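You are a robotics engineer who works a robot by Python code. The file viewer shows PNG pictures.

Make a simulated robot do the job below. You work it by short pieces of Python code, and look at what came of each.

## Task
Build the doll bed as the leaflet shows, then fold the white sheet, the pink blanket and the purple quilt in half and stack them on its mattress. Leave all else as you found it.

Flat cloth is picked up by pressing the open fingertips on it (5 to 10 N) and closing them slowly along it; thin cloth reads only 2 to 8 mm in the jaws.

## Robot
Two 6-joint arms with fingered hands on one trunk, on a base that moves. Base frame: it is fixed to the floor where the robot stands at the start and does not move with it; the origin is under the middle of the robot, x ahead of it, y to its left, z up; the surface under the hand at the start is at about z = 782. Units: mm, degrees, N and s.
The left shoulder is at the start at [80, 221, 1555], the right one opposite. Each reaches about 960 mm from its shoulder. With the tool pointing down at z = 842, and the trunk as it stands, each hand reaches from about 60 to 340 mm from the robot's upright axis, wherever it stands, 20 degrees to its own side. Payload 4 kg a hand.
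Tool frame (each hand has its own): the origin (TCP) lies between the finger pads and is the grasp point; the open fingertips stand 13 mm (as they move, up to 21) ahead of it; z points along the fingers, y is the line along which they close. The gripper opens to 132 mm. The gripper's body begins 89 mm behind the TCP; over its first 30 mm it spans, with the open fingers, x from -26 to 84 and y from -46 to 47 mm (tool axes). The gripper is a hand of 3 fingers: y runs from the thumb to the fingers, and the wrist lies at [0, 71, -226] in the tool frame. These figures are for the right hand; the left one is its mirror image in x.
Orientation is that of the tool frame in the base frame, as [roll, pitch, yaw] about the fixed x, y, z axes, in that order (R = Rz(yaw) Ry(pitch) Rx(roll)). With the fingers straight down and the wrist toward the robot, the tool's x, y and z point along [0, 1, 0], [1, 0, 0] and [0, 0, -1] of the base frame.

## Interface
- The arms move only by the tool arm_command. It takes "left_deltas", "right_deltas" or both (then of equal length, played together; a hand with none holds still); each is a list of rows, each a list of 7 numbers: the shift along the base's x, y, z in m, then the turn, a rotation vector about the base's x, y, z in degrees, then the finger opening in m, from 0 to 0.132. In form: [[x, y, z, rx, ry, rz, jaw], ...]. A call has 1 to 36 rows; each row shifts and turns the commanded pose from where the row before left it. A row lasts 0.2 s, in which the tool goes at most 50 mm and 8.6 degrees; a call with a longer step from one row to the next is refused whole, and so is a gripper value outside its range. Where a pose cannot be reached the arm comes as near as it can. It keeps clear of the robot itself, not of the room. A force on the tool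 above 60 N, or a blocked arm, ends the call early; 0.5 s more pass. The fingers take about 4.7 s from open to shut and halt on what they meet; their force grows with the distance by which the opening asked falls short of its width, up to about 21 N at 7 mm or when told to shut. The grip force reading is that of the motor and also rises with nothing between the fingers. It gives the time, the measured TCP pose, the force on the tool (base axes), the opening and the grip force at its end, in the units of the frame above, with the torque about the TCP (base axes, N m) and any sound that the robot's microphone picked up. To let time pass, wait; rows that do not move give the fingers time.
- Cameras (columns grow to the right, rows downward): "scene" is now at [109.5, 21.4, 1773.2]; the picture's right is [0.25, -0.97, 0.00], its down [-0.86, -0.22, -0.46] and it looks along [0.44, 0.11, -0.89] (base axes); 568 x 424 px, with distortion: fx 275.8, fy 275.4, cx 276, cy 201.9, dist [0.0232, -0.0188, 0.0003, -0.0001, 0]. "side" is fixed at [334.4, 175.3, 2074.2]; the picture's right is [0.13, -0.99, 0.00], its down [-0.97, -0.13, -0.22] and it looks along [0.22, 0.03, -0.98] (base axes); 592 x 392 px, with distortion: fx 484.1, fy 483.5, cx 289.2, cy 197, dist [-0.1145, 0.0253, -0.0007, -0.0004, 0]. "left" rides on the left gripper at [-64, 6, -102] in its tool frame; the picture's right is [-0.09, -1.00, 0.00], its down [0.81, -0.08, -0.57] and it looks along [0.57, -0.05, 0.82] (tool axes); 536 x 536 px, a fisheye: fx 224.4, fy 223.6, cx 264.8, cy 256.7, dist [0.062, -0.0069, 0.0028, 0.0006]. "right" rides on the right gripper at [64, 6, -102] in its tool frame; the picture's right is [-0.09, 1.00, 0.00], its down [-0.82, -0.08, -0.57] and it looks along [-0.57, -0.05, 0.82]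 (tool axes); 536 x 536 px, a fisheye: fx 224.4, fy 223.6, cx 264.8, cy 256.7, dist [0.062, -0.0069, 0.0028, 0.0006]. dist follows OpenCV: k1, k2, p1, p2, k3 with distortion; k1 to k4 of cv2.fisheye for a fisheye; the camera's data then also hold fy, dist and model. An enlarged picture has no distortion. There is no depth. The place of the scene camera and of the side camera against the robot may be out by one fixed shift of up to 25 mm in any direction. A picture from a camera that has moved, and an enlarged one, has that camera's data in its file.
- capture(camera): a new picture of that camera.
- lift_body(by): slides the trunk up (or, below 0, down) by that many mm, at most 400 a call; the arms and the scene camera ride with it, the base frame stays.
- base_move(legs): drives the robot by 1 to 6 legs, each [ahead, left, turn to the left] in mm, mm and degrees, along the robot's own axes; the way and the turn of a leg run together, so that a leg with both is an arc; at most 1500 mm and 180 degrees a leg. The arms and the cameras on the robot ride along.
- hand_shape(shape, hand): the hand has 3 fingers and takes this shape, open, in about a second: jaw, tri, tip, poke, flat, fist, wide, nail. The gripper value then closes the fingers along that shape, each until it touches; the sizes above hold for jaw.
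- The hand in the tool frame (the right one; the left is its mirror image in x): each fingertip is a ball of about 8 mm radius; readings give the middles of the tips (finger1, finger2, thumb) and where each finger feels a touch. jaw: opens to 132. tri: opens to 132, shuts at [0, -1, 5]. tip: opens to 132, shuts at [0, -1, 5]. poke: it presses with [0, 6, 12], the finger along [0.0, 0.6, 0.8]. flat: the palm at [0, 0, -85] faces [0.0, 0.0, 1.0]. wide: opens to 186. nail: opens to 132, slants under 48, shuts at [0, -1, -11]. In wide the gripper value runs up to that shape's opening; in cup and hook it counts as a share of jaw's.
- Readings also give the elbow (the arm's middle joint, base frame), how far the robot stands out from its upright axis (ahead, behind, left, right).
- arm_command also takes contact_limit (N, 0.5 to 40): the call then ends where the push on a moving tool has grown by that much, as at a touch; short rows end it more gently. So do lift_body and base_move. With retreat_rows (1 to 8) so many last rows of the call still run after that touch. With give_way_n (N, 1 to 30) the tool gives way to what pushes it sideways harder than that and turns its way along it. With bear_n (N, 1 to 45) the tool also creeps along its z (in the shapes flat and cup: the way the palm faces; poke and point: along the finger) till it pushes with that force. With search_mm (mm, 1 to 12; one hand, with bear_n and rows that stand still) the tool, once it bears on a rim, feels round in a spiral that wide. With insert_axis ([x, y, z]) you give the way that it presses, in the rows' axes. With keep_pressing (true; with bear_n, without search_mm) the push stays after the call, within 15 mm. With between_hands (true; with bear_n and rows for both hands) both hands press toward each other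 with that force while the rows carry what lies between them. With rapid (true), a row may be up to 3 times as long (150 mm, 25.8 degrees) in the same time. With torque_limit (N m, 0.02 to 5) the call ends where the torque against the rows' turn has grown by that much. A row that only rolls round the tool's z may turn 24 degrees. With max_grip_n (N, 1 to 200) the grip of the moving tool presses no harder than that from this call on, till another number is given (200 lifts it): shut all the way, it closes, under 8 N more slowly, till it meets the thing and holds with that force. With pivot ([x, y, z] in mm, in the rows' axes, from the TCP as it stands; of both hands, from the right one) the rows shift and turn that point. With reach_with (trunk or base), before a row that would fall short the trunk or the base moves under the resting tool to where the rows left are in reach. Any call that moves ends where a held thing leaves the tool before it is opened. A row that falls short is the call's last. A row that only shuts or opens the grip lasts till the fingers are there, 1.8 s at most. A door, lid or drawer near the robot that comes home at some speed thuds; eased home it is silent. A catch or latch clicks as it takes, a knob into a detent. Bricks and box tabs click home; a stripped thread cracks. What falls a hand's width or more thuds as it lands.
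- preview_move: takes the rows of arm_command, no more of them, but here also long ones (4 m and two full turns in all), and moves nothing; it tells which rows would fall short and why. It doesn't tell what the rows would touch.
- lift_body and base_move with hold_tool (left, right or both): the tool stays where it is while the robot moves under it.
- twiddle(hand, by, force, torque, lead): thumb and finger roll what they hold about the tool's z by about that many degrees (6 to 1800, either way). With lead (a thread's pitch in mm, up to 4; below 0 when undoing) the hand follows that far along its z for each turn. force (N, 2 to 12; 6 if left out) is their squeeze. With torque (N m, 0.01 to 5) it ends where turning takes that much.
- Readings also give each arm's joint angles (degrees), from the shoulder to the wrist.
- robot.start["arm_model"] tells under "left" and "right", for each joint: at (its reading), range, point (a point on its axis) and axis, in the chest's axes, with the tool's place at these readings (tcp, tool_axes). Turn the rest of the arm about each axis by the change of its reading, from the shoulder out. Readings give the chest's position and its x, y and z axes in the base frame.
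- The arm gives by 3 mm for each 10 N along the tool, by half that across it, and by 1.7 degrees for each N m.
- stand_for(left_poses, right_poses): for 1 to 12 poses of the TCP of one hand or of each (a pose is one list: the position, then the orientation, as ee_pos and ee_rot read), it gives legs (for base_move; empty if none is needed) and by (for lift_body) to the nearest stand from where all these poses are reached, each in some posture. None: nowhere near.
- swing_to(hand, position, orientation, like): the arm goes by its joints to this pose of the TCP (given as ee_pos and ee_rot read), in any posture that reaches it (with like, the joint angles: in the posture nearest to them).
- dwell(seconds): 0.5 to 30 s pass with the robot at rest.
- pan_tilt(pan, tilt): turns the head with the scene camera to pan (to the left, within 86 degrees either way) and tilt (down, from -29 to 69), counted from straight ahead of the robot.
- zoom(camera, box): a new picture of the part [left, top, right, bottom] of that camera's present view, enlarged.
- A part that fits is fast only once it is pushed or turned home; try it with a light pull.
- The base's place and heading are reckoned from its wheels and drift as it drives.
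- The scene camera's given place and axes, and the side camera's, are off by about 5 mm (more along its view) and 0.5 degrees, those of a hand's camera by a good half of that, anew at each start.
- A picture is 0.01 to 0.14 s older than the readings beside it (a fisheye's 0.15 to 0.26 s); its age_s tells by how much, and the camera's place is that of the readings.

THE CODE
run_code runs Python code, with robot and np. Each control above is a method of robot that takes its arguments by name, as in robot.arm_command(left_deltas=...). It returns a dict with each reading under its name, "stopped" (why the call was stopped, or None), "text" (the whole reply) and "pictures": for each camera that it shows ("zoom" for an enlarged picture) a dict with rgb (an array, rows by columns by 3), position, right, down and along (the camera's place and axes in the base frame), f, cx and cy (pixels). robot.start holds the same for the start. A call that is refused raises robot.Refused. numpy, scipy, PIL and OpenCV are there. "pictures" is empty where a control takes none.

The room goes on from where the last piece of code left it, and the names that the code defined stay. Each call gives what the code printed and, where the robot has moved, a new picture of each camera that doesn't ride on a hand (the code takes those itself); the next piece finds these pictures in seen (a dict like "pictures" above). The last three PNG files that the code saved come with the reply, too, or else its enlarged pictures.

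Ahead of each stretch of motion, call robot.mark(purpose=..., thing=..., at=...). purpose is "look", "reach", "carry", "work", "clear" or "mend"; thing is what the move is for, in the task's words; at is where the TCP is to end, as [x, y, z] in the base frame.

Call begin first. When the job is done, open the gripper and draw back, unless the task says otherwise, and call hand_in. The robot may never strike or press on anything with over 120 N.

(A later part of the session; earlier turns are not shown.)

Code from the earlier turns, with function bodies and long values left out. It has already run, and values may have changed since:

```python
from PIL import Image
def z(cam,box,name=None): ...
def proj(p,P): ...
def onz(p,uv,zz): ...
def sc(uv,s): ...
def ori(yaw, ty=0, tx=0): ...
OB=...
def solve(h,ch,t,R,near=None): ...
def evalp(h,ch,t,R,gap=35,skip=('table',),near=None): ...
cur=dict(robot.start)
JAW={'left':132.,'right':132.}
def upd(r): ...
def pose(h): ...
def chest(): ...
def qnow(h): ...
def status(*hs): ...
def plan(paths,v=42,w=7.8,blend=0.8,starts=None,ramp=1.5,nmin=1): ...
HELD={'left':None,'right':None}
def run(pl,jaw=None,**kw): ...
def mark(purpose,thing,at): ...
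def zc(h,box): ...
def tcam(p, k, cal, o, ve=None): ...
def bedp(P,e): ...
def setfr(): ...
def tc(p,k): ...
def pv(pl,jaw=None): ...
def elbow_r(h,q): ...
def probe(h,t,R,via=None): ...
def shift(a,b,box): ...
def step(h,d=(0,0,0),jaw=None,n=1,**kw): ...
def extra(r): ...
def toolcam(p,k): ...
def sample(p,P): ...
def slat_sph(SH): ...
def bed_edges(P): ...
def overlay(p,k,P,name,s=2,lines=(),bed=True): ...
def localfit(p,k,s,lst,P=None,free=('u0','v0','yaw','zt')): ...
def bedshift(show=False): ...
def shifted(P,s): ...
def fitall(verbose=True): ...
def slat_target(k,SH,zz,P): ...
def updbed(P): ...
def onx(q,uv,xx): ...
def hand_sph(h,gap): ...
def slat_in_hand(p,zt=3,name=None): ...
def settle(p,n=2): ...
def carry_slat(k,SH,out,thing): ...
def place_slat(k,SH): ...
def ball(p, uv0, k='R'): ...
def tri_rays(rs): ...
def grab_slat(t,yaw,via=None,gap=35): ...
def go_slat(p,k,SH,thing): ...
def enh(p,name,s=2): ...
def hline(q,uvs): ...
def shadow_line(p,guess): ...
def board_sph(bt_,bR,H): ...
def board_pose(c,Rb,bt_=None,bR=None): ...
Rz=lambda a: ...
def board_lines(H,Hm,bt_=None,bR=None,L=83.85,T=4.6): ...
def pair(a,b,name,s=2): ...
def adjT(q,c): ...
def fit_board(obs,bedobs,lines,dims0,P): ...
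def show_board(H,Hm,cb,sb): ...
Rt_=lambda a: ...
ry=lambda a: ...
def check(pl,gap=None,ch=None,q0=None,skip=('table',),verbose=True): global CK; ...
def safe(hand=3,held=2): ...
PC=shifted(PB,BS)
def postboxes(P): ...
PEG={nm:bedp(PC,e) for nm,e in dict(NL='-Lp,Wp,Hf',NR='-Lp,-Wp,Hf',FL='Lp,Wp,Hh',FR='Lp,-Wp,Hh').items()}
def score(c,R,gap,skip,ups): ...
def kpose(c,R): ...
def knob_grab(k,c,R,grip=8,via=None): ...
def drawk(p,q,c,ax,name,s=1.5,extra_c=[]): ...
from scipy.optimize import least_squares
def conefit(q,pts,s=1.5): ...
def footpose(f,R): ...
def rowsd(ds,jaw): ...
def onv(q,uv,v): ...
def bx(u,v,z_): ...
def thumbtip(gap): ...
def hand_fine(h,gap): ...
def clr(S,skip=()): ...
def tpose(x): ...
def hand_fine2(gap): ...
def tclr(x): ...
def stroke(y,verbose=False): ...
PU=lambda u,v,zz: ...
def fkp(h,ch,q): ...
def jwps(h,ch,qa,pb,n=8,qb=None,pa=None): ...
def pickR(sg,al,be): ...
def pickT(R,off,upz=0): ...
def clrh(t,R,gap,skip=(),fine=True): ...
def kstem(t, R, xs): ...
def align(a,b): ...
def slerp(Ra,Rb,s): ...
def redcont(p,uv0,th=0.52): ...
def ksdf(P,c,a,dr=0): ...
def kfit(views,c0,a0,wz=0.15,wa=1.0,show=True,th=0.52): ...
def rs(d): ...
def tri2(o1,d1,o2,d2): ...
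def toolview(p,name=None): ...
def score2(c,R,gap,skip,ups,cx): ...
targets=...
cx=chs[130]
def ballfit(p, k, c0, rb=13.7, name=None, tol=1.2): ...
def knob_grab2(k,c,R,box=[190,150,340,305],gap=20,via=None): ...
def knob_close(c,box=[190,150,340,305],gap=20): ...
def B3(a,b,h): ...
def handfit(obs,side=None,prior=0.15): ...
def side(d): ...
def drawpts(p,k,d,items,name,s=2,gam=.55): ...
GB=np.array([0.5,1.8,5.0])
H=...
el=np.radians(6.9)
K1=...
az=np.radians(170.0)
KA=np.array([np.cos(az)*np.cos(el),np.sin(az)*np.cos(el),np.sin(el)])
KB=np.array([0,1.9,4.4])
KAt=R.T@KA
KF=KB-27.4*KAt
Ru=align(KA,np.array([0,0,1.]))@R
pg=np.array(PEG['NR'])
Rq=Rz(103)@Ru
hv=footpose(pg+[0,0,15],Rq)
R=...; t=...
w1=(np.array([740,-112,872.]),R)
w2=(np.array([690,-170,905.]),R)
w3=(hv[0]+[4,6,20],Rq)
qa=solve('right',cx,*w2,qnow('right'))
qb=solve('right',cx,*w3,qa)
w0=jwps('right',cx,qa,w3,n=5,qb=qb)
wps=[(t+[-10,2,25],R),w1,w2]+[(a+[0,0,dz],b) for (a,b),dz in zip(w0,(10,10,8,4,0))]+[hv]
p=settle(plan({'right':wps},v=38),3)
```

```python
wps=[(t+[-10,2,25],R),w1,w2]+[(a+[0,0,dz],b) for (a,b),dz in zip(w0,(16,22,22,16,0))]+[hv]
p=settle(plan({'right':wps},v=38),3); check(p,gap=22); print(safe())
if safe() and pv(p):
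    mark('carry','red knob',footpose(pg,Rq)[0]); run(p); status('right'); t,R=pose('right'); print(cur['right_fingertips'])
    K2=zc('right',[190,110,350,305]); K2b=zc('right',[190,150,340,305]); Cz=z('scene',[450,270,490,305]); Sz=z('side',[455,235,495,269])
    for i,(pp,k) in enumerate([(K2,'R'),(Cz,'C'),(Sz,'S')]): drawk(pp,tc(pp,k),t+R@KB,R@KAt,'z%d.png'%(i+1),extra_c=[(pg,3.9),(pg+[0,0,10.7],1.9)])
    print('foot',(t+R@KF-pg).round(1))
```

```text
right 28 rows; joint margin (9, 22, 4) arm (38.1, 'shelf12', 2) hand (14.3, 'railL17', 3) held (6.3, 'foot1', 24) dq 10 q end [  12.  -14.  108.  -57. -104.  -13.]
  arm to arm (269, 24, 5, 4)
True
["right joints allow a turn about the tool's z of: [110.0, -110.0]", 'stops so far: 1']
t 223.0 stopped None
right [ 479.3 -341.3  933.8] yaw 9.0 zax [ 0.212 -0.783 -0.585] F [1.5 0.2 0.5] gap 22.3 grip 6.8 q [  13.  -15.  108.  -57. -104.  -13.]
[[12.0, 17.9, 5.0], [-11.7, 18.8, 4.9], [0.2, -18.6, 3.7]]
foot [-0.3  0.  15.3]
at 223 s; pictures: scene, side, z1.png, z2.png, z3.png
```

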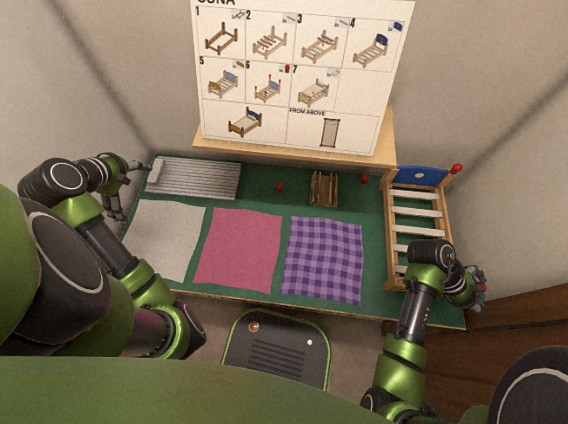

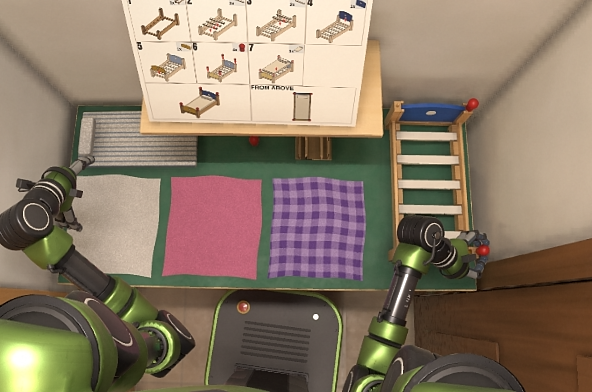

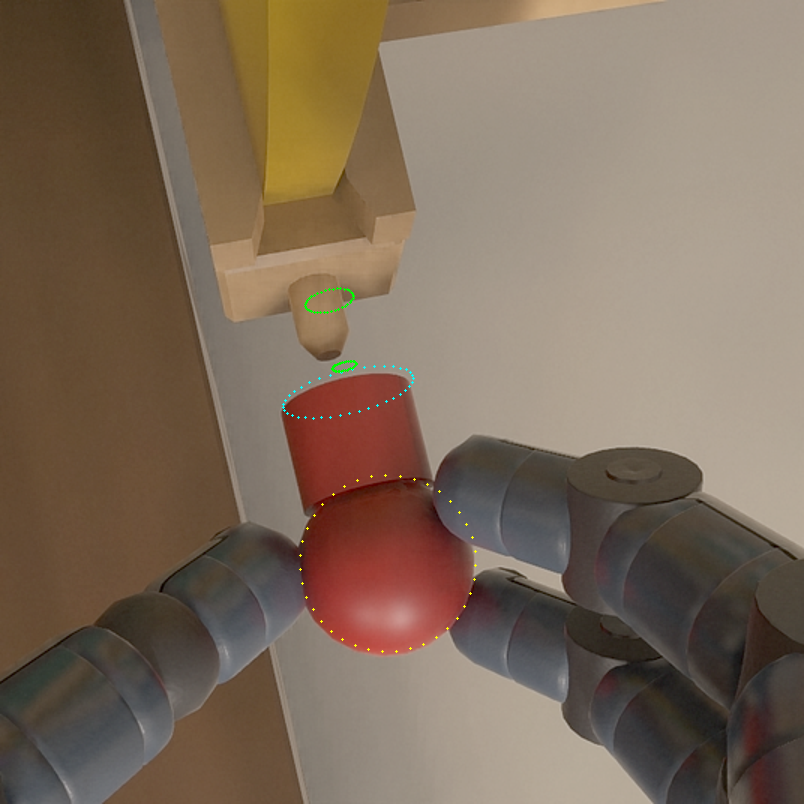

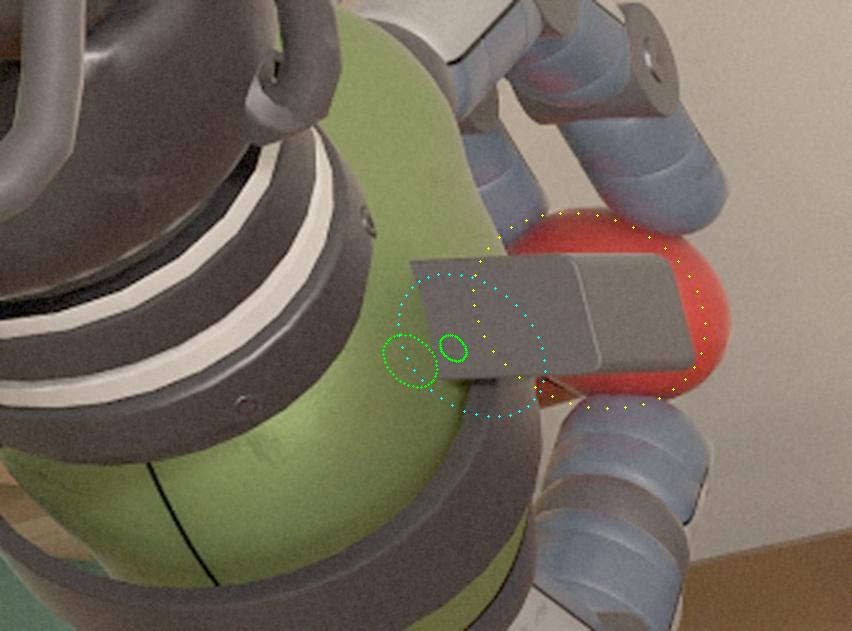

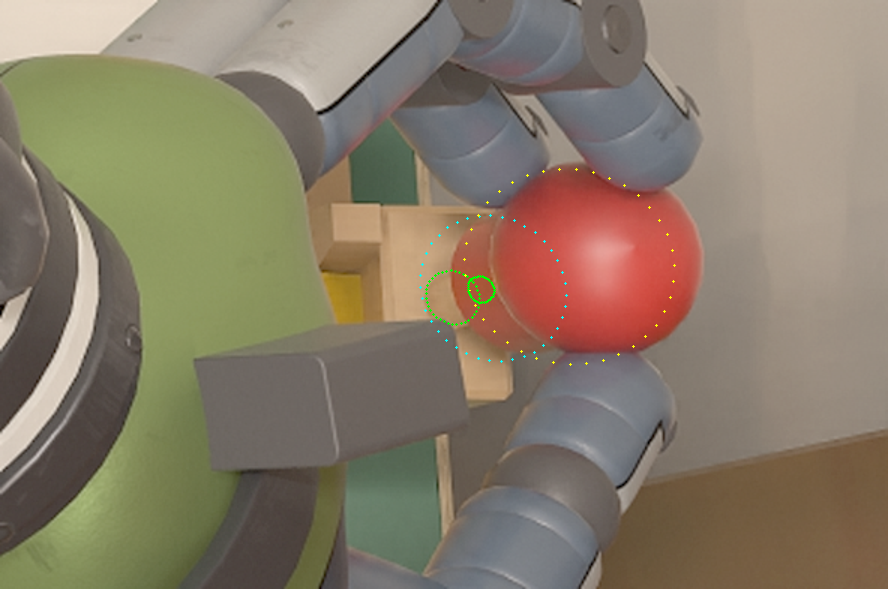

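```python
K2z=zc('right',[215,140,305,240]); im=(255*(K2z['rgb']/255.)**.55).astype('uint8'); Image.fromarray(im).resize((1072,1072),Image.BICUBIC).save('z1.png')
Sz=z('side',[463,240,493,262]); im=(255*(Sz['rgb']/255.)**.7).astype('uint8'); Image.fromarray(im).resize((1184,2*im.shape[0]),Image.BICUBIC).save('z2.png')
Image.fromarray(np.hstack([toolview(K1),toolview(K2b)])).resize((1600,800),Image.BICUBIC).save('z3.png')
```

```text
at 223 s; pictures: z1.png, z2.png, z3.png
```

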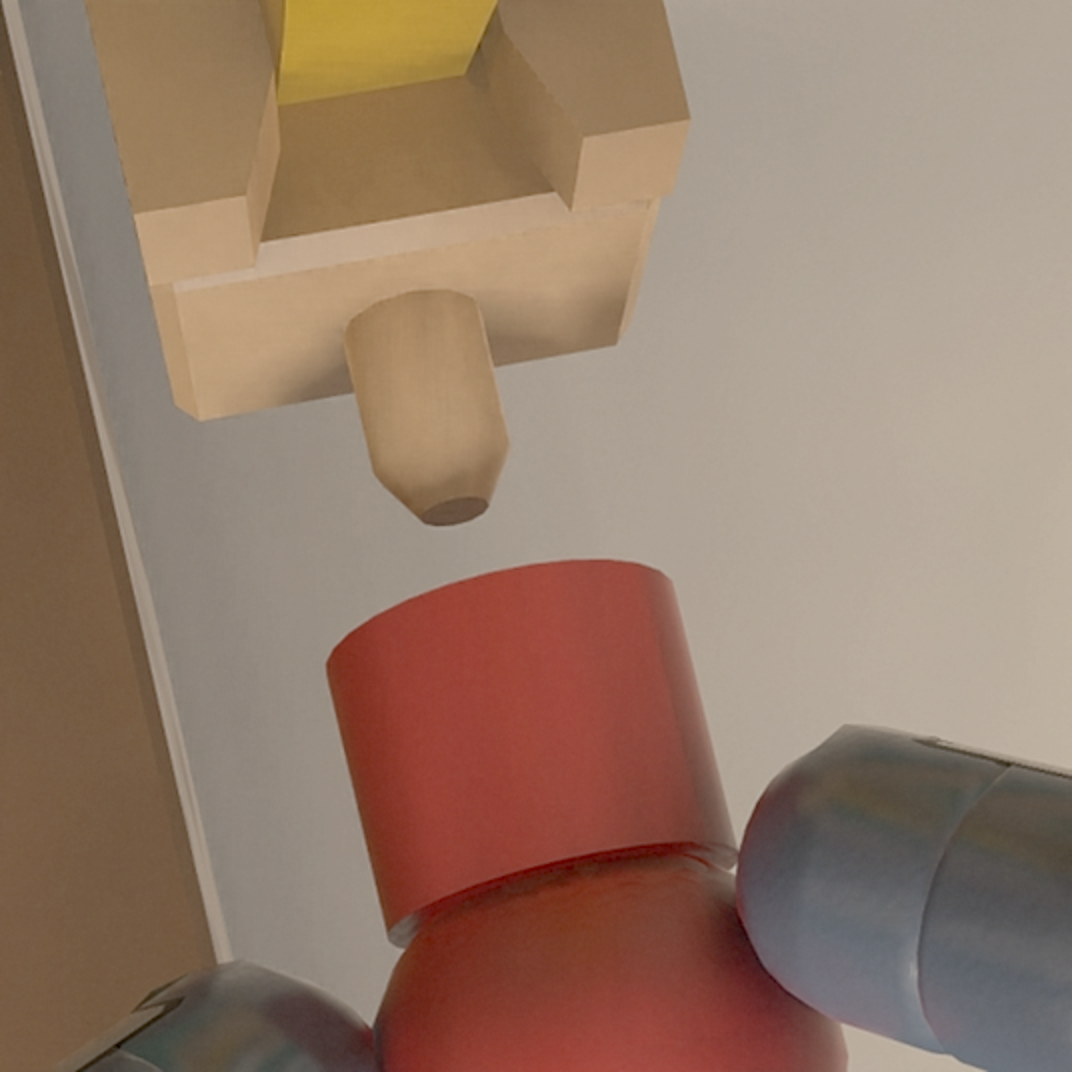

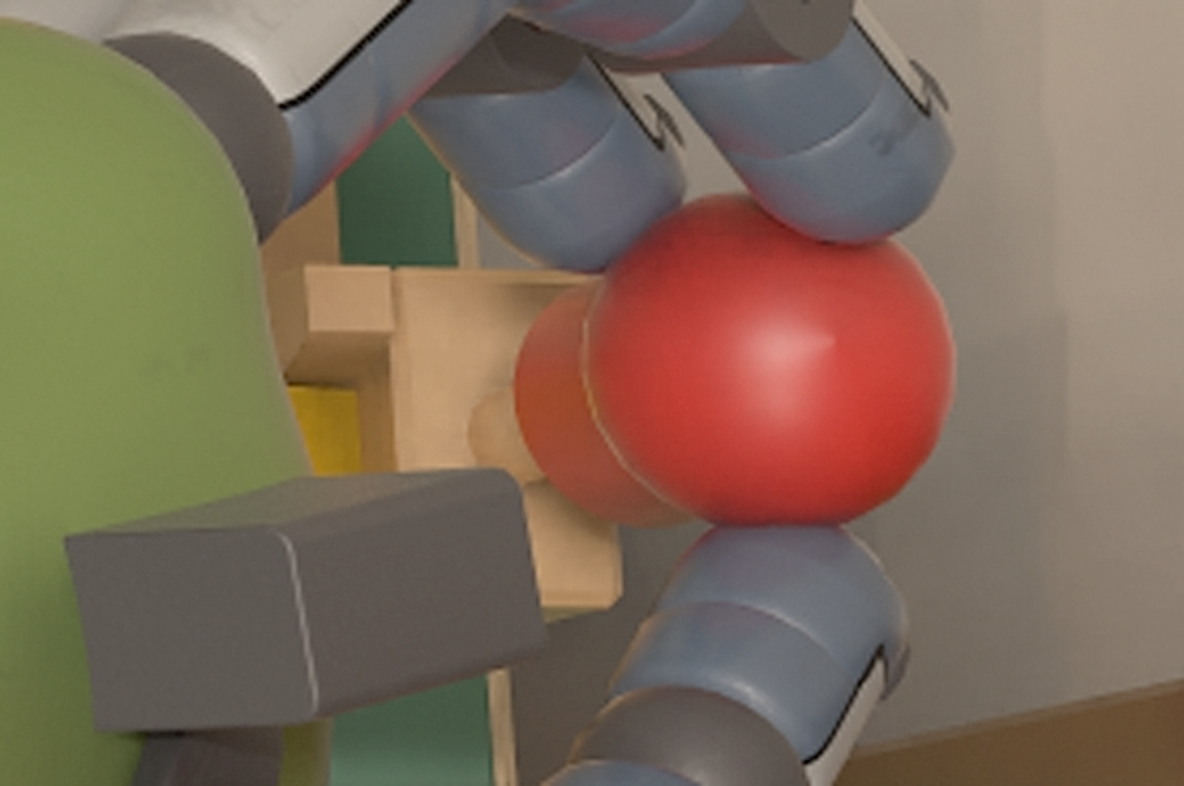

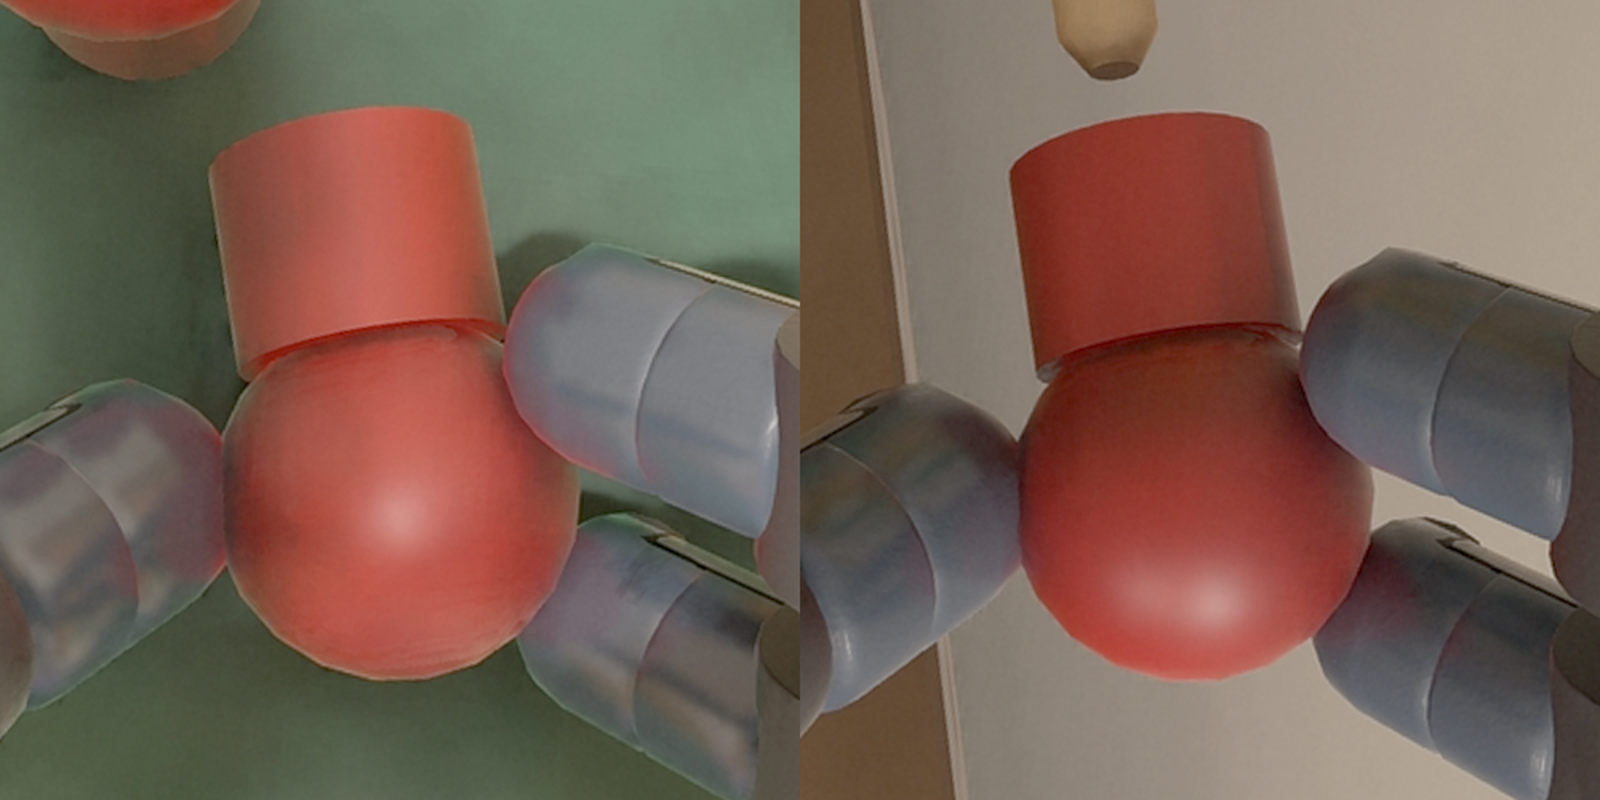

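```python
Hf=PC['Hf']
obs=[(K2z,2,B3(a_,b_,Hf),uv) for a_,b_,uv in [(-178.29,-78.76,(583,137)),(-172.66,-78.76,(690,120)),(-178.29,-85.84,(571,210)),(-172.66,-85.84,(674,193)),(-200.87,-78.76,(135,213)),(-195.23,-78.76,(246,196)),(-200.87,-85.84,(150,284)),(-195.23,-85.84,(255,265))]]+[(K2z,2,pg+[0,0,10.7],(455,511))]
d1=handfit(obs)
qs=tc(Sz,'S'); e=np.mean([onz(qs,sc(uv,2),888.76)-B3(a_,b_,Hf) for a_,b_,uv in [(-172.66,-78.76,(306,265)),(-172.66,-85.84,(390,267)),(-178.29,-78.76,(309,331)),(-178.29,-85.84,(391,332))]],0); print('side off',e.round(2)); qs['position']=qs['position']-e
qq=tc(K2z,'R'); qq['position']=qq['position']+d1
def rimfit(views,f0):
    def rs(f): return np.concatenate([np.linalg.norm(np.array([onz(q,sc(u,2),f[2]) for u in pts])[:,:2]-f[:2],axis=1)-10.5 for q,pts in views])
    r=least_squares(rs,f0); print('foot rel peg',(r.x-pg).round(1),r.fun.round(1)); return r.x
f=rimfit([(qq,[(328,662),(350,633),(400,603),(470,576),(540,562),(600,559),(650,567),(670,580)]),(qs,[(580,286),(540,315),(518,360),(515,400),(528,450),(560,493),(605,518),(650,526)])],pg+[1,-3,17])
print('model foot',(t+R@KF+d1-pg).round(1))
n2,a2=conefit(qs,[(955,360),(935,290),(892,243),(720,194),(660,218),(610,272),(940,440),(900,492)],2); print('ball',(qs['position']+n2*(f[2]+27.4-qs['position'][2])/n2[2]-pg).round(1))
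```

```text
delta [ 2.36 -3.11  1.41] [-0.   0.   0.1 -0.1 -0.   0.1 -0.   0.1 -0.1  0.1  0.1 -0.1 -0.   0.1
  0.1  0.1 -0.1 -0.4  0.1 -0.1  0.1]
side off [-0.49  0.33 -0.  ]
foot rel peg [ 1.4 -4.1 17.1] [-0.3 -0.4 -0.3  0.2  0.2  0.1  0.   0.  -0.4 -0.2 -0.1 -0.1  0.1  0.3
  0.1  0.1]
model foot [ 2.  -3.1 16.8]
ball [ 1.1 -3.6 44.5]
at 223 s; pictures: none, as the robot has not moved
```

```python
mark('work','red knob',footpose(pg,Rq)[0]); t0,_=pose('right')
r=upd(robot.arm_command(right_deltas=rowsd([(-0.8,1.9,-2),(-0.8,1.8,-2)]+[(0,0,0)]*3,20))); t,R=pose('right'); print('moved',(t-t0).round(1),cur['right_grasp_force'])
K2z=zc('right',[215,140,305,240]); Sz=z('side',[463,240,493,262]); ck=[o[2] for o in obs]
drawpts(K2z,'R',d1,[(ck,(0,0,255)),(pg+[0,0,13.1],10.5,(0,255,255))],'z1.png')
drawpts(Sz,'S',-e,[(ck,(0,0,255)),(pg+[0,0,13.1],10.5,(0,255,255))],'z2.png',gam=.7)
```

```text
moved [-1.4  3.7 -3.9] 6.8
at 224 s; pictures: scene, side, z1.png, z2.png
```

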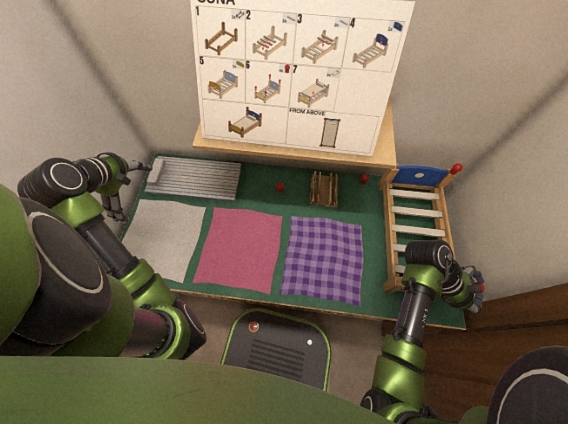

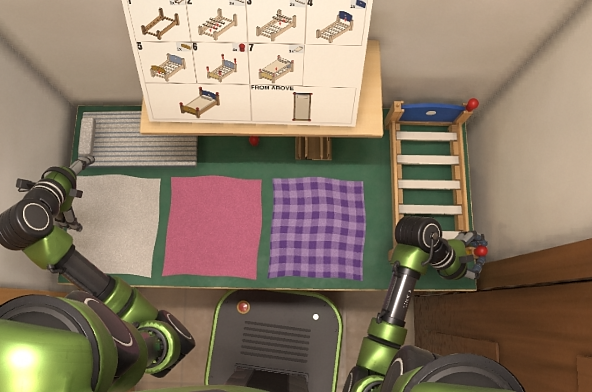

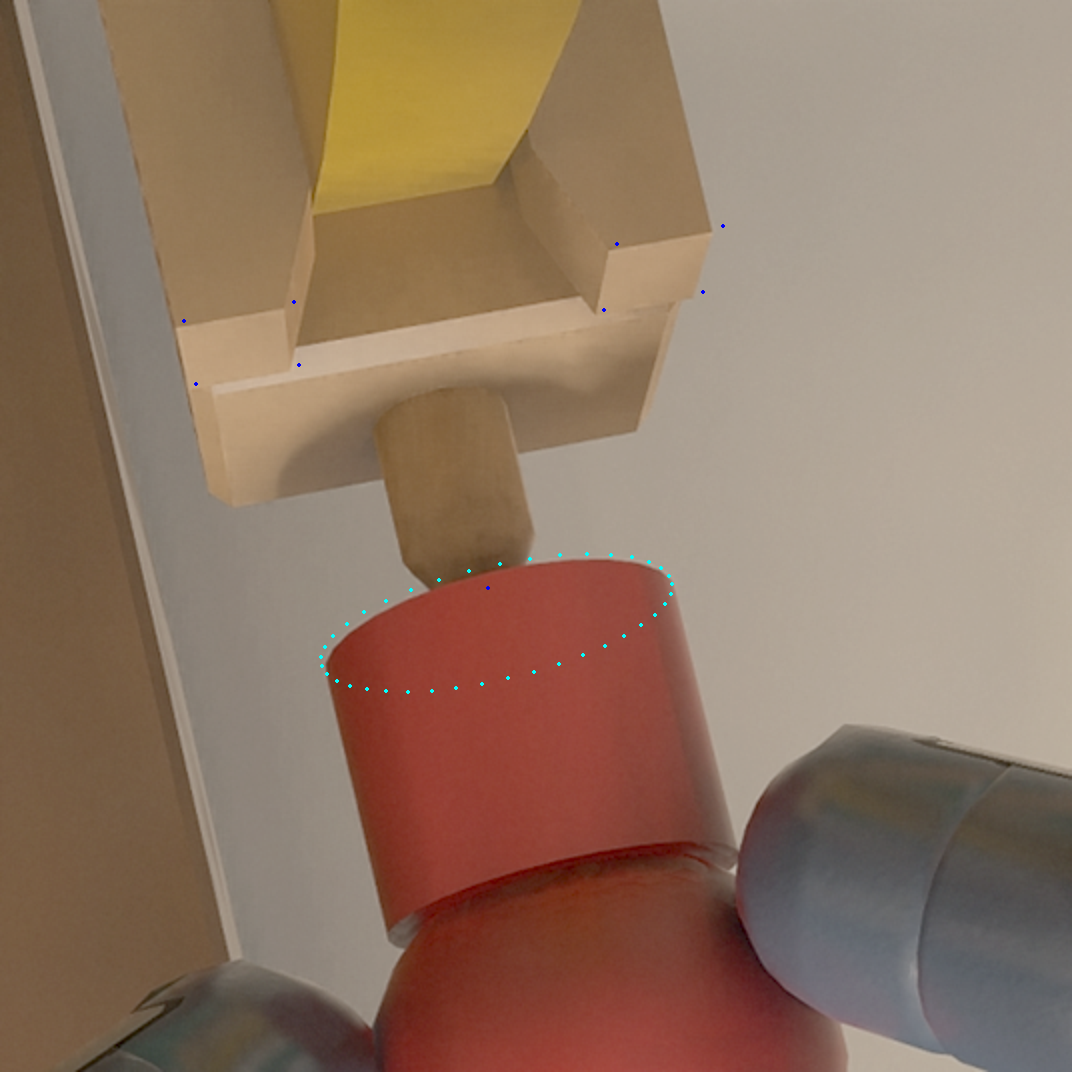

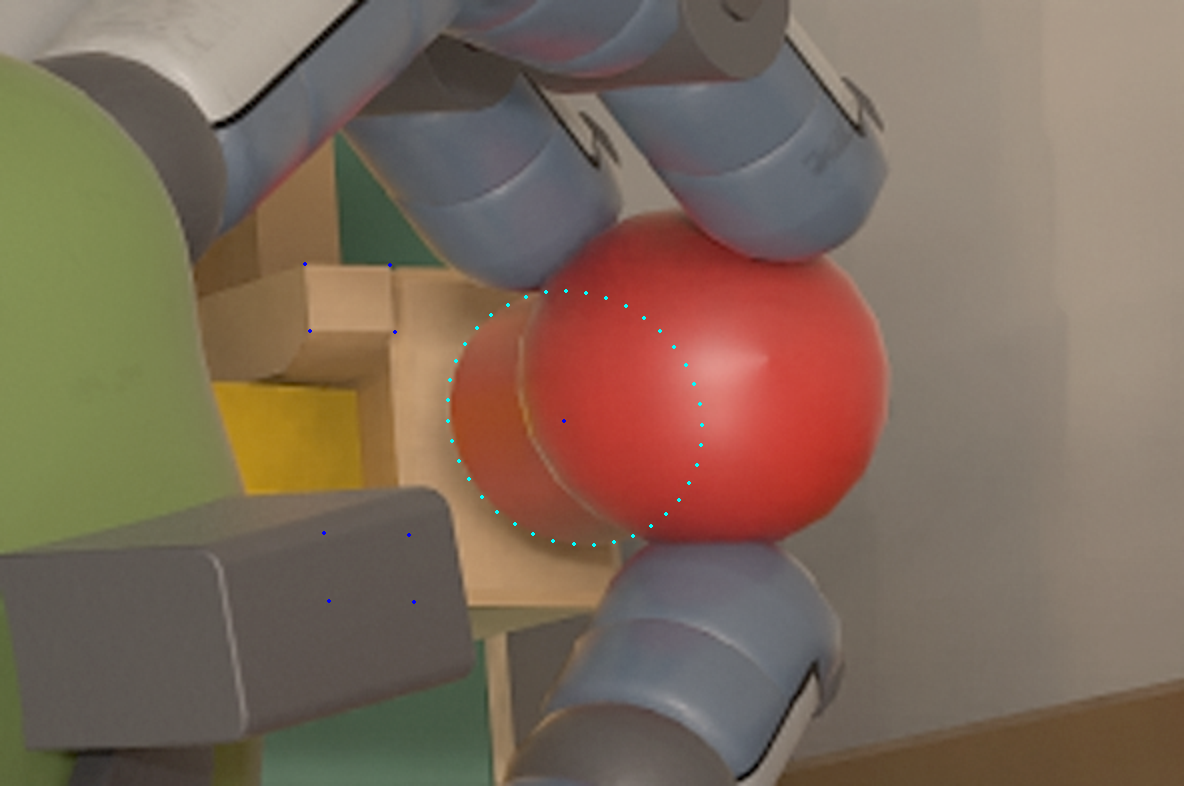

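```python
t0,_=pose('right')
r=upd(robot.arm_command(right_deltas=rowsd([(-0.3,0,-0.8),(-0.2,0,-0.8)]+[(0,0,-0.9)]*5+[(0,0,-1.5)]*4+[(0,0,0)]*2,20),contact_limit=3)); status('right'); print(extra(r)[2:])
t,R=pose('right'); print('moved',(t-t0).round(1))
K2z=zc('right',[215,140,305,240]); drawpts(K2z,'R',d1,[(ck,(0,0,255)),(pg,10.5,(0,255,255))],'z1.png')
```

```text
t 226.9 stopped None
right [ 478.2 -337.8  917.9] yaw 8.9 zax [ 0.213 -0.783 -0.584] F [1.3 0.2 0.1] gap 22.3 grip 7.2 q [  12.  -15.  105.  -56. -103.  -10.]
['right_touch: [[8.0, 13.1, 4.4], [-7.5, 14.0, 5.6], [-0.5, -11.6, 4.5]]']
moved [  0.2  -0.2 -12. ]
at 227 s; pictures: scene, side, z1.png
```

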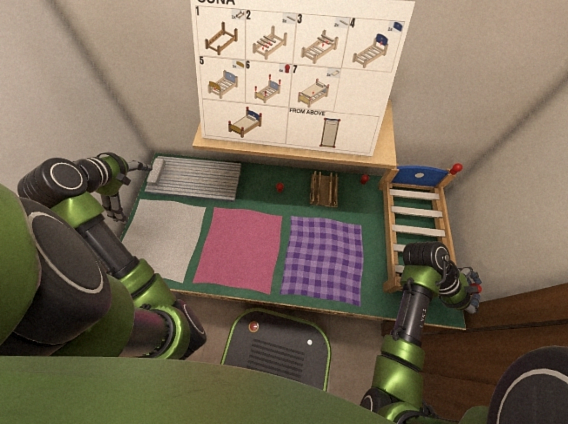

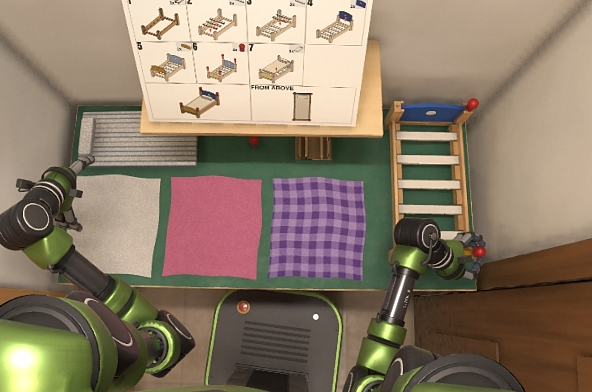

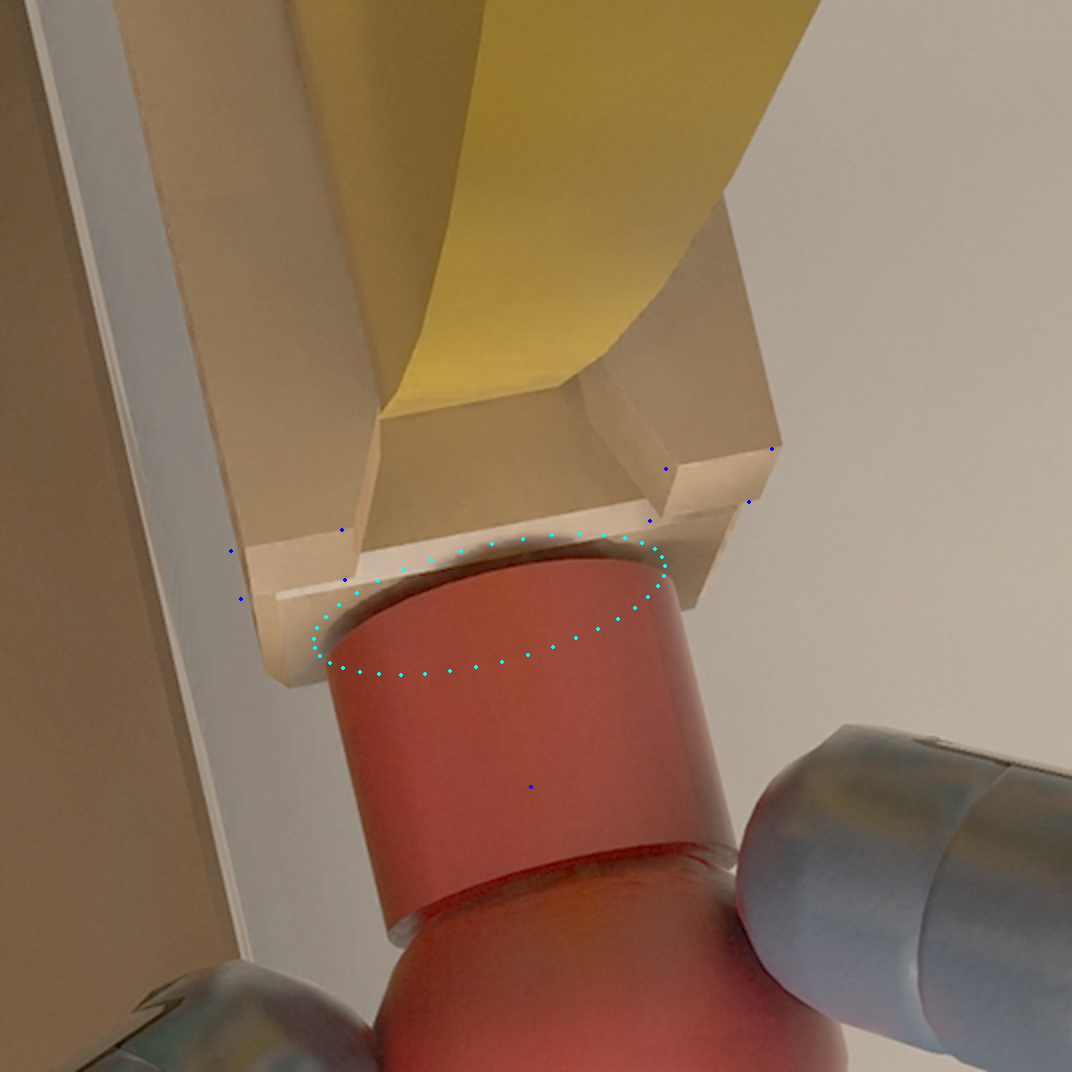

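```python
OB['kNR']=bx((pg[0]-14,pg[0]+14),(pg[1]-14,pg[1]+14),(889,931)); HELD['right']=None
qh_=tc(H,'R'); o,n,a0_,ni=ballfit(H,'R',np.array([868,-90,812.])); print(o+n*(812.3-o[2])/n[2],ni)
L_=[]
for ty in (-15,-10,-5,0,5,10,15):
    for tx in (10,15,20,25):
        a=max((score2([868,-90,812.2],ori(y,ty,tx),35,('table','k4'),(0,25),cx)[0],y) for y in range(110,171,6))
        b=max((score2(targets['NL'][0],ori(y,ty,tx),35,('table',),(0,25),cx)[0],y) for y in range(66,131,6))
        f_=max((score2(targets['FL'][0],ori(y,ty,tx),35,('table',),(0,25),cx)[0],y) for y in range(90,190,6))
        L_.append((round(min(a[0],b[0])),ty,tx,np.round(a),np.round(b),np.round(f_)))
for x in sorted(L_,key=lambda x:-x[0])[:8]: print(x)
```

```text
[868.31252197 -90.24698123 812.3       ] 91
(15, 0, 25, array([ 22., 134.]), array([15., 90.]), array([ 16., 180.]))
(14, 0, 20, array([ 14., 140.]), array([14., 90.]), array([ 17., 186.]))
(14, 5, 25, array([ 15., 140.]), array([14., 96.]), array([ 15., 186.]))
(13, -5, 20, array([ 22., 134.]), array([13., 84.]), array([ 16., 186.]))
(12, -5, 15, array([ 13., 140.]), array([12., 84.]), array([ 15., 186.]))
(11, -10, 25, array([ 28., 140.]), array([11., 84.]), array([ 15., 180.]))
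(10, -10, 15, array([ 17., 140.]), array([10., 78.]), array([ 14., 186.]))
(10, -5, 25, array([ 27., 134.]), array([10., 90.]), array([ 15., 180.]))
at 227 s; pictures: none, as the robot has not moved
```

```python
t,R=pose('right'); Rk=ori(136,-4,20); c4=np.array([868.3,-90.2,812.3]); pre=kpose(c4+[-8,3,30],Rk)
a0=(t-R[:,2]*32+[0,0,8],R); a1=(pre[0]+[-45,0,30],Rk)
qa=solve('right',cx,*a0,qnow('right')); qb=solve('right',cx,*a1,qa); w0=jwps('right',cx,qa,a1,n=5,qb=qb); print(qa.round(0),qb.round(0),[w[0].round(0) for w in w0])
wps=[a0]+[(a+o,b) for (a,b),o in zip(w0,[(0,10,10),(0,15,10),(0,15,5),(0,10,0),(0,0,0)])]+[pre]
p=settle(plan({'right':wps},w=8.3,v=40),3); check(p,gap=35,skip=('table','kNR')); print(safe(),[round(clrh(a,b,35,[k for k in OB if k!='kNR'])[0]) for a,b in p['right'][:8]])
```

```text
[   7.  -17.  111.  -57. -109.  -11.] [ -14.   16.   71.  -54.  -54. -106.] [array([ 566., -283.,  911.]), array([ 646., -238.,  888.]), array([ 711., -188.,  874.]), array([ 766., -137.,  871.]), array([815., -87., 878.])]
right 23 rows; joint margin (7, 1, 4) arm (3.7, 'shelf13', 16) hand (8.5, 'railL11', 11) held (999,) dq 11 q end [-14.  26.  51. -61. -48. -96.]
  arm to arm (264, 16, 5, 4)
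False [1, 6, 15, 30, 47, 67, 89, 114]
at 227 s; pictures: none, as the robot has not moved
```

```python
pos=[(545,-268,935),(610,-190,908),(675,-122,874),(745,-97,854),(812,-88,851)]
wps=[a0]+[(np.array(a,float),b[1]) for a,b in zip(pos,w0)]+[pre]
p=settle(plan({'right':wps},w=8.3,v=40),3); check(p,gap=35,skip=('table','kNR')); ok=safe(); print(ok)
if ok:
    mark('clear','red knob',a0[0]); r=upd(robot.arm_command(right_deltas=rowsd([(0,0,-1)],20)+rowsd([(0,0,0)],35))); JAW['right']=35; status('right')
    p=settle(plan({'right':wps},w=8.3,v=40),3)
    if pv(p,{'right':35}):
        mark('reach','red knob',kpose(c4,Rk)[0]); run(p,jaw={'right':35}); status('right')
        H=zc('right',[190,130,350,300]); o,n,a0_,ni=ballfit(H,'R',c4); X=o+n*(812.3-o[2])/n[2]; print(X.round(1),ni,np.linalg.norm(X-o)*np.sin(a0_),(o+n*13.75/np.sin(a0_)).round(1))
        drawk(H,tc(H,'R'),X,[0,0,1],'z1.png')
        Sz=z('side',[463,240,493,262]); drawk(Sz,tc(Sz,'S'),pg+[0,0,27.5],[0,0,1],'z2.png')
```

```text
right 23 rows; joint margin (7, 1, 4) arm (27.6, 'shelf13', 16) hand (11.7, 'k417', 19) held (999,) dq 9 q end [-14.  26.  51. -61. -48. -96.]
  arm to arm (260, 14, 5, 4)
True
t 228.2 stopped None
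right [ 478.1 -337.9  916.4] yaw 9.0 zax [ 0.212 -0.783 -0.585] F [1.6 0.4 0.2] gap 35.0 grip 0.0 q [  12.  -15.  105.  -56. -102.  -10.]
["right joints allow a turn about the tool's z of: [60.0, -40.0]", 'stops so far: 1']
t 232.9 stopped None
right [859.2 -86.5 847.8] yaw 134.3 zax [ 0.288 -0.192 -0.938] F [ 1.1 -0.2  0.9] gap 35.3 grip 0.0 q [-14.  25.  54. -60. -49. -97.]
[866.5 -91.8 812.3] 77 13.763463329717498 [866.5 -91.9 812.4]
at 233 s; pictures: scene, side, z1.png, z2.png
```

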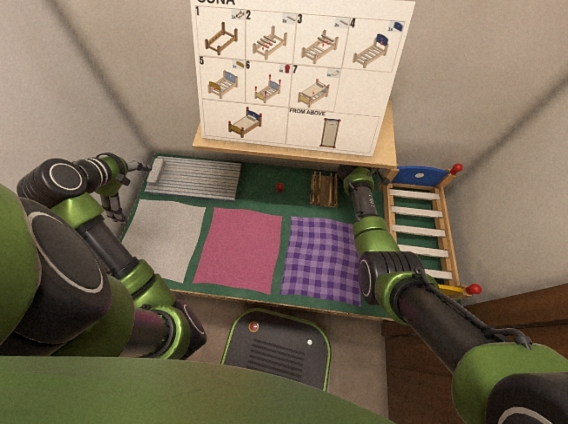

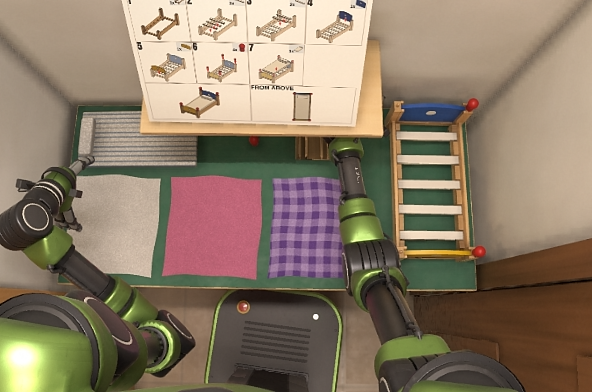

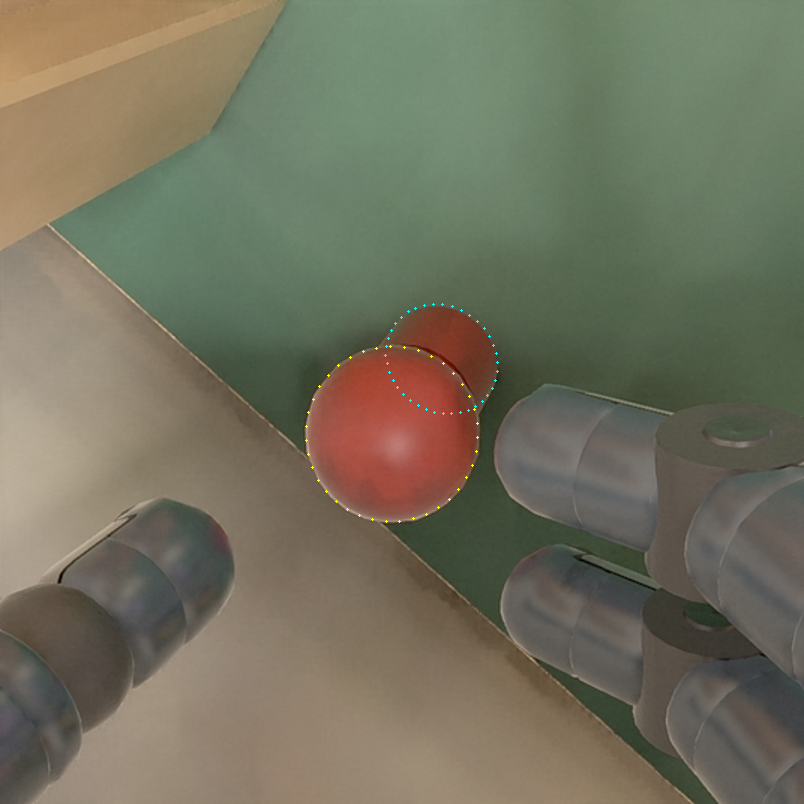

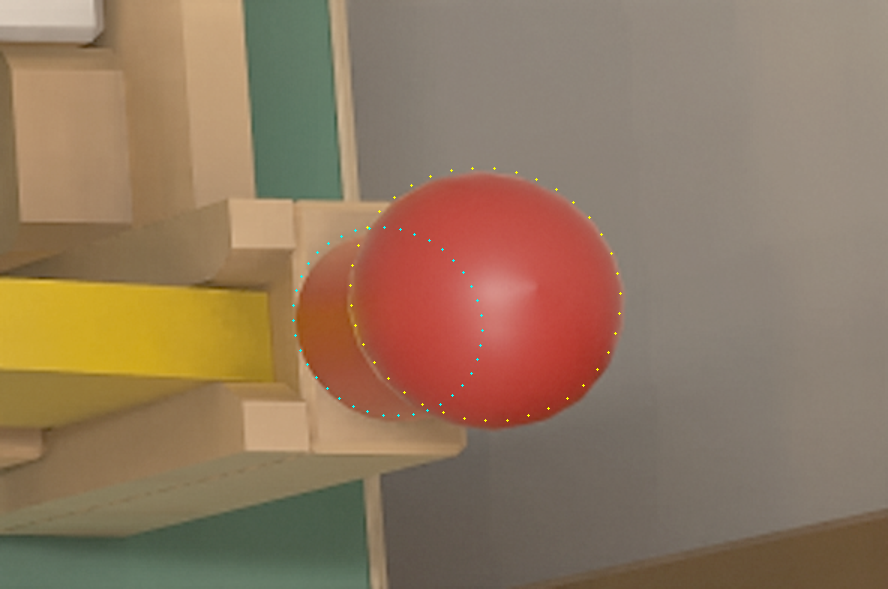

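```python
c4=np.array([866.5,-91.8,812.3]); K0,X=knob_grab2('k4',c4,Rk,via=[kpose(c4+[-3,1.5,12],Rk)]); t,R=pose('right')
if np.linalg.norm((R.T@(X-t)-GB)*[1,1,.6])<1.6:
    K1,X1=knob_close(X); Image.fromarray(np.hstack([toolview(K0),toolview(K1)])).resize((1400,700),Image.BICUBIC).save('z1.png')
```

```text
right 8 rows; joint margin (36, 4, 2) arm (29.8, 'shelf11', 0) hand (14.6, 'back26', 4) held (999,) dq 4 q end [-13.  31.  38. -68. -44. -85.]
  arm to arm (277, 0, 5, 4)
["right joints allow a turn about the tool's z of: [30.0, -30.0]", 'stops so far: 1']
t 234.6 stopped None
right [867.4 -92.1 817. ] yaw 134.3 zax [ 0.288 -0.192 -0.938] F [0.8 0.7 1.3] gap 35.3 grip 0.0 q [-13.  30.  40. -68. -44. -86.]
ball in tool [0.7 2.2 4.1] 62 [866.7 -91.9 812.3]
t 236.2 stopped None
right [867.4 -92.  817. ] yaw 134.3 zax [ 0.288 -0.192 -0.938] F [1.  0.7 1.3] gap 22.9 grip 7.3 q [-13.  30.  40. -68. -44. -86.]
['right_touch: [[8.3, 13.8, 4.5], [-7.9, 12.6, 5.7], [0.1, -12.4, 4.8]]'] [[12.2, 19.2, 3.9], [-12.6, 17.8, 4.4], [0.5, -18.3, 3.7]]
ball in tool [1.1 1.8 3.9] 35 [866.6 -92.3 812.6]
at 236 s; pictures: scene, side, z1.png
```

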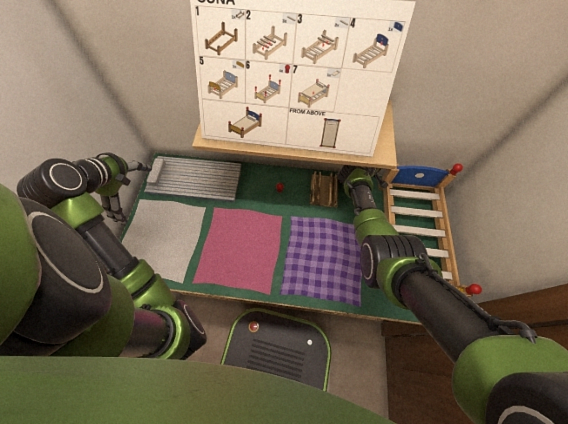

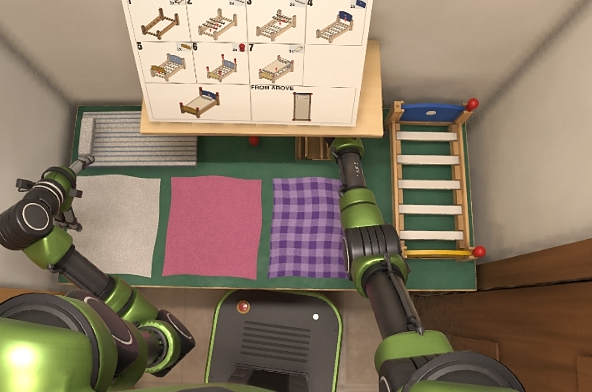

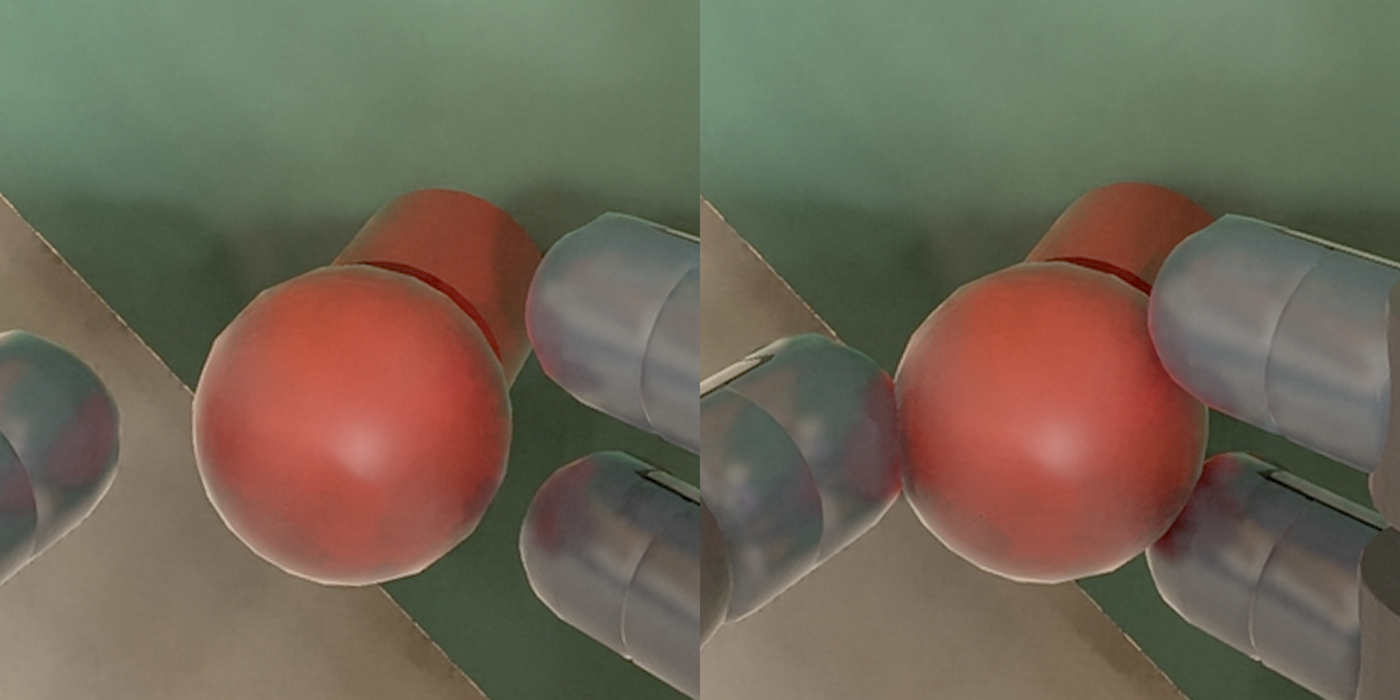

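```python
t,R=pose('right'); KB=np.array([0.9,1.9,4.1]); KAt=R.T@np.array([0,0,1.]); KF=KB-27.5*KAt+[0.3,-0.2,0]
HELD['right']=np.array([[*KB,14],[*(KB*.35+KF*.65),11.5]]); OB.pop('k4',None)
pg=np.array(PEG['NL']); Rq=Rz(-49)@R; hv=footpose(pg+[0,0,16],Rq)
wps=[(t+[-8,0,18],R),footpose([720,-98,812],Rz(-8)@R),footpose([590,-115,880],Rz(-28)@R),footpose([510,-145,922],Rz(-45)@R),footpose(pg+[2,1,27],Rq),hv]
p=settle(plan({'right':wps},v=38),3); check(p,gap=22); print(safe())
if safe() and pv(p):
    mark('carry','red knob',footpose(pg,Rq)[0]); run(p); status('right'); t,R=pose('right'); print(cur['right_fingertips'])
    K2=zc('right',[210,140,340,290]); K2b=zc('right',[190,150,340,305]); 
    def zat(cam,P,w):
        k={'side':'S','scene':'C'}[cam]; uv=proj(tc(robot.capture(camera=cam)['pictures'][cam],k),P); return z(cam,[int(uv[0]-w),int(uv[1]-w*.75),int(uv[0]+w),int(uv[1]+w*.75)])
    Cz=zat('scene',pg+[0,0,25],16); Sz=zat('side',pg+[0,0,25],16)
    for i,(pp,k) in enumerate([(K2,'R'),(Cz,'C'),(Sz,'S')]): drawk(pp,tc(pp,k),t+R@KB,R@KAt,'z%d.png'%(i+1),s=2,extra_c=[(pg,3.9),(pg+[0,0,10.7],1.9)])
    print('foot',(t+R@KF-pg).round(1))
```

```text
right 17 rows; joint margin (6, 13, 1) arm (39.9, 'shelf13', 2) hand (16.8, 'pFL27', 1) held (6.9, 'foot1', 13) dq 12 q end [ -18.  -19.  120.  -62. -106.  -89.]
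  arm to arm (259, 3, 5, 4)
True
["right joints allow a turn about the tool's z of: [10.0, -80.0]", 'stops so far: 1']
t 239.7 stopped None
right [ 482.6 -154.3  937.7] yaw 85.7 zax [ 0.048 -0.345 -0.937] F [ 0.9 -0.2  0.3] gap 22.3 grip 6.7 q [ -18.  -20.  120.  -62. -105.  -89.]
[[12.1, 18.2, 5.3], [-12.6, 17.8, 4.4], [0.5, -18.3, 3.7]]
foot [-0.2 -0.1 16.9]
at 240 s; pictures: scene, side, z1.png, z2.png, z3.png
```

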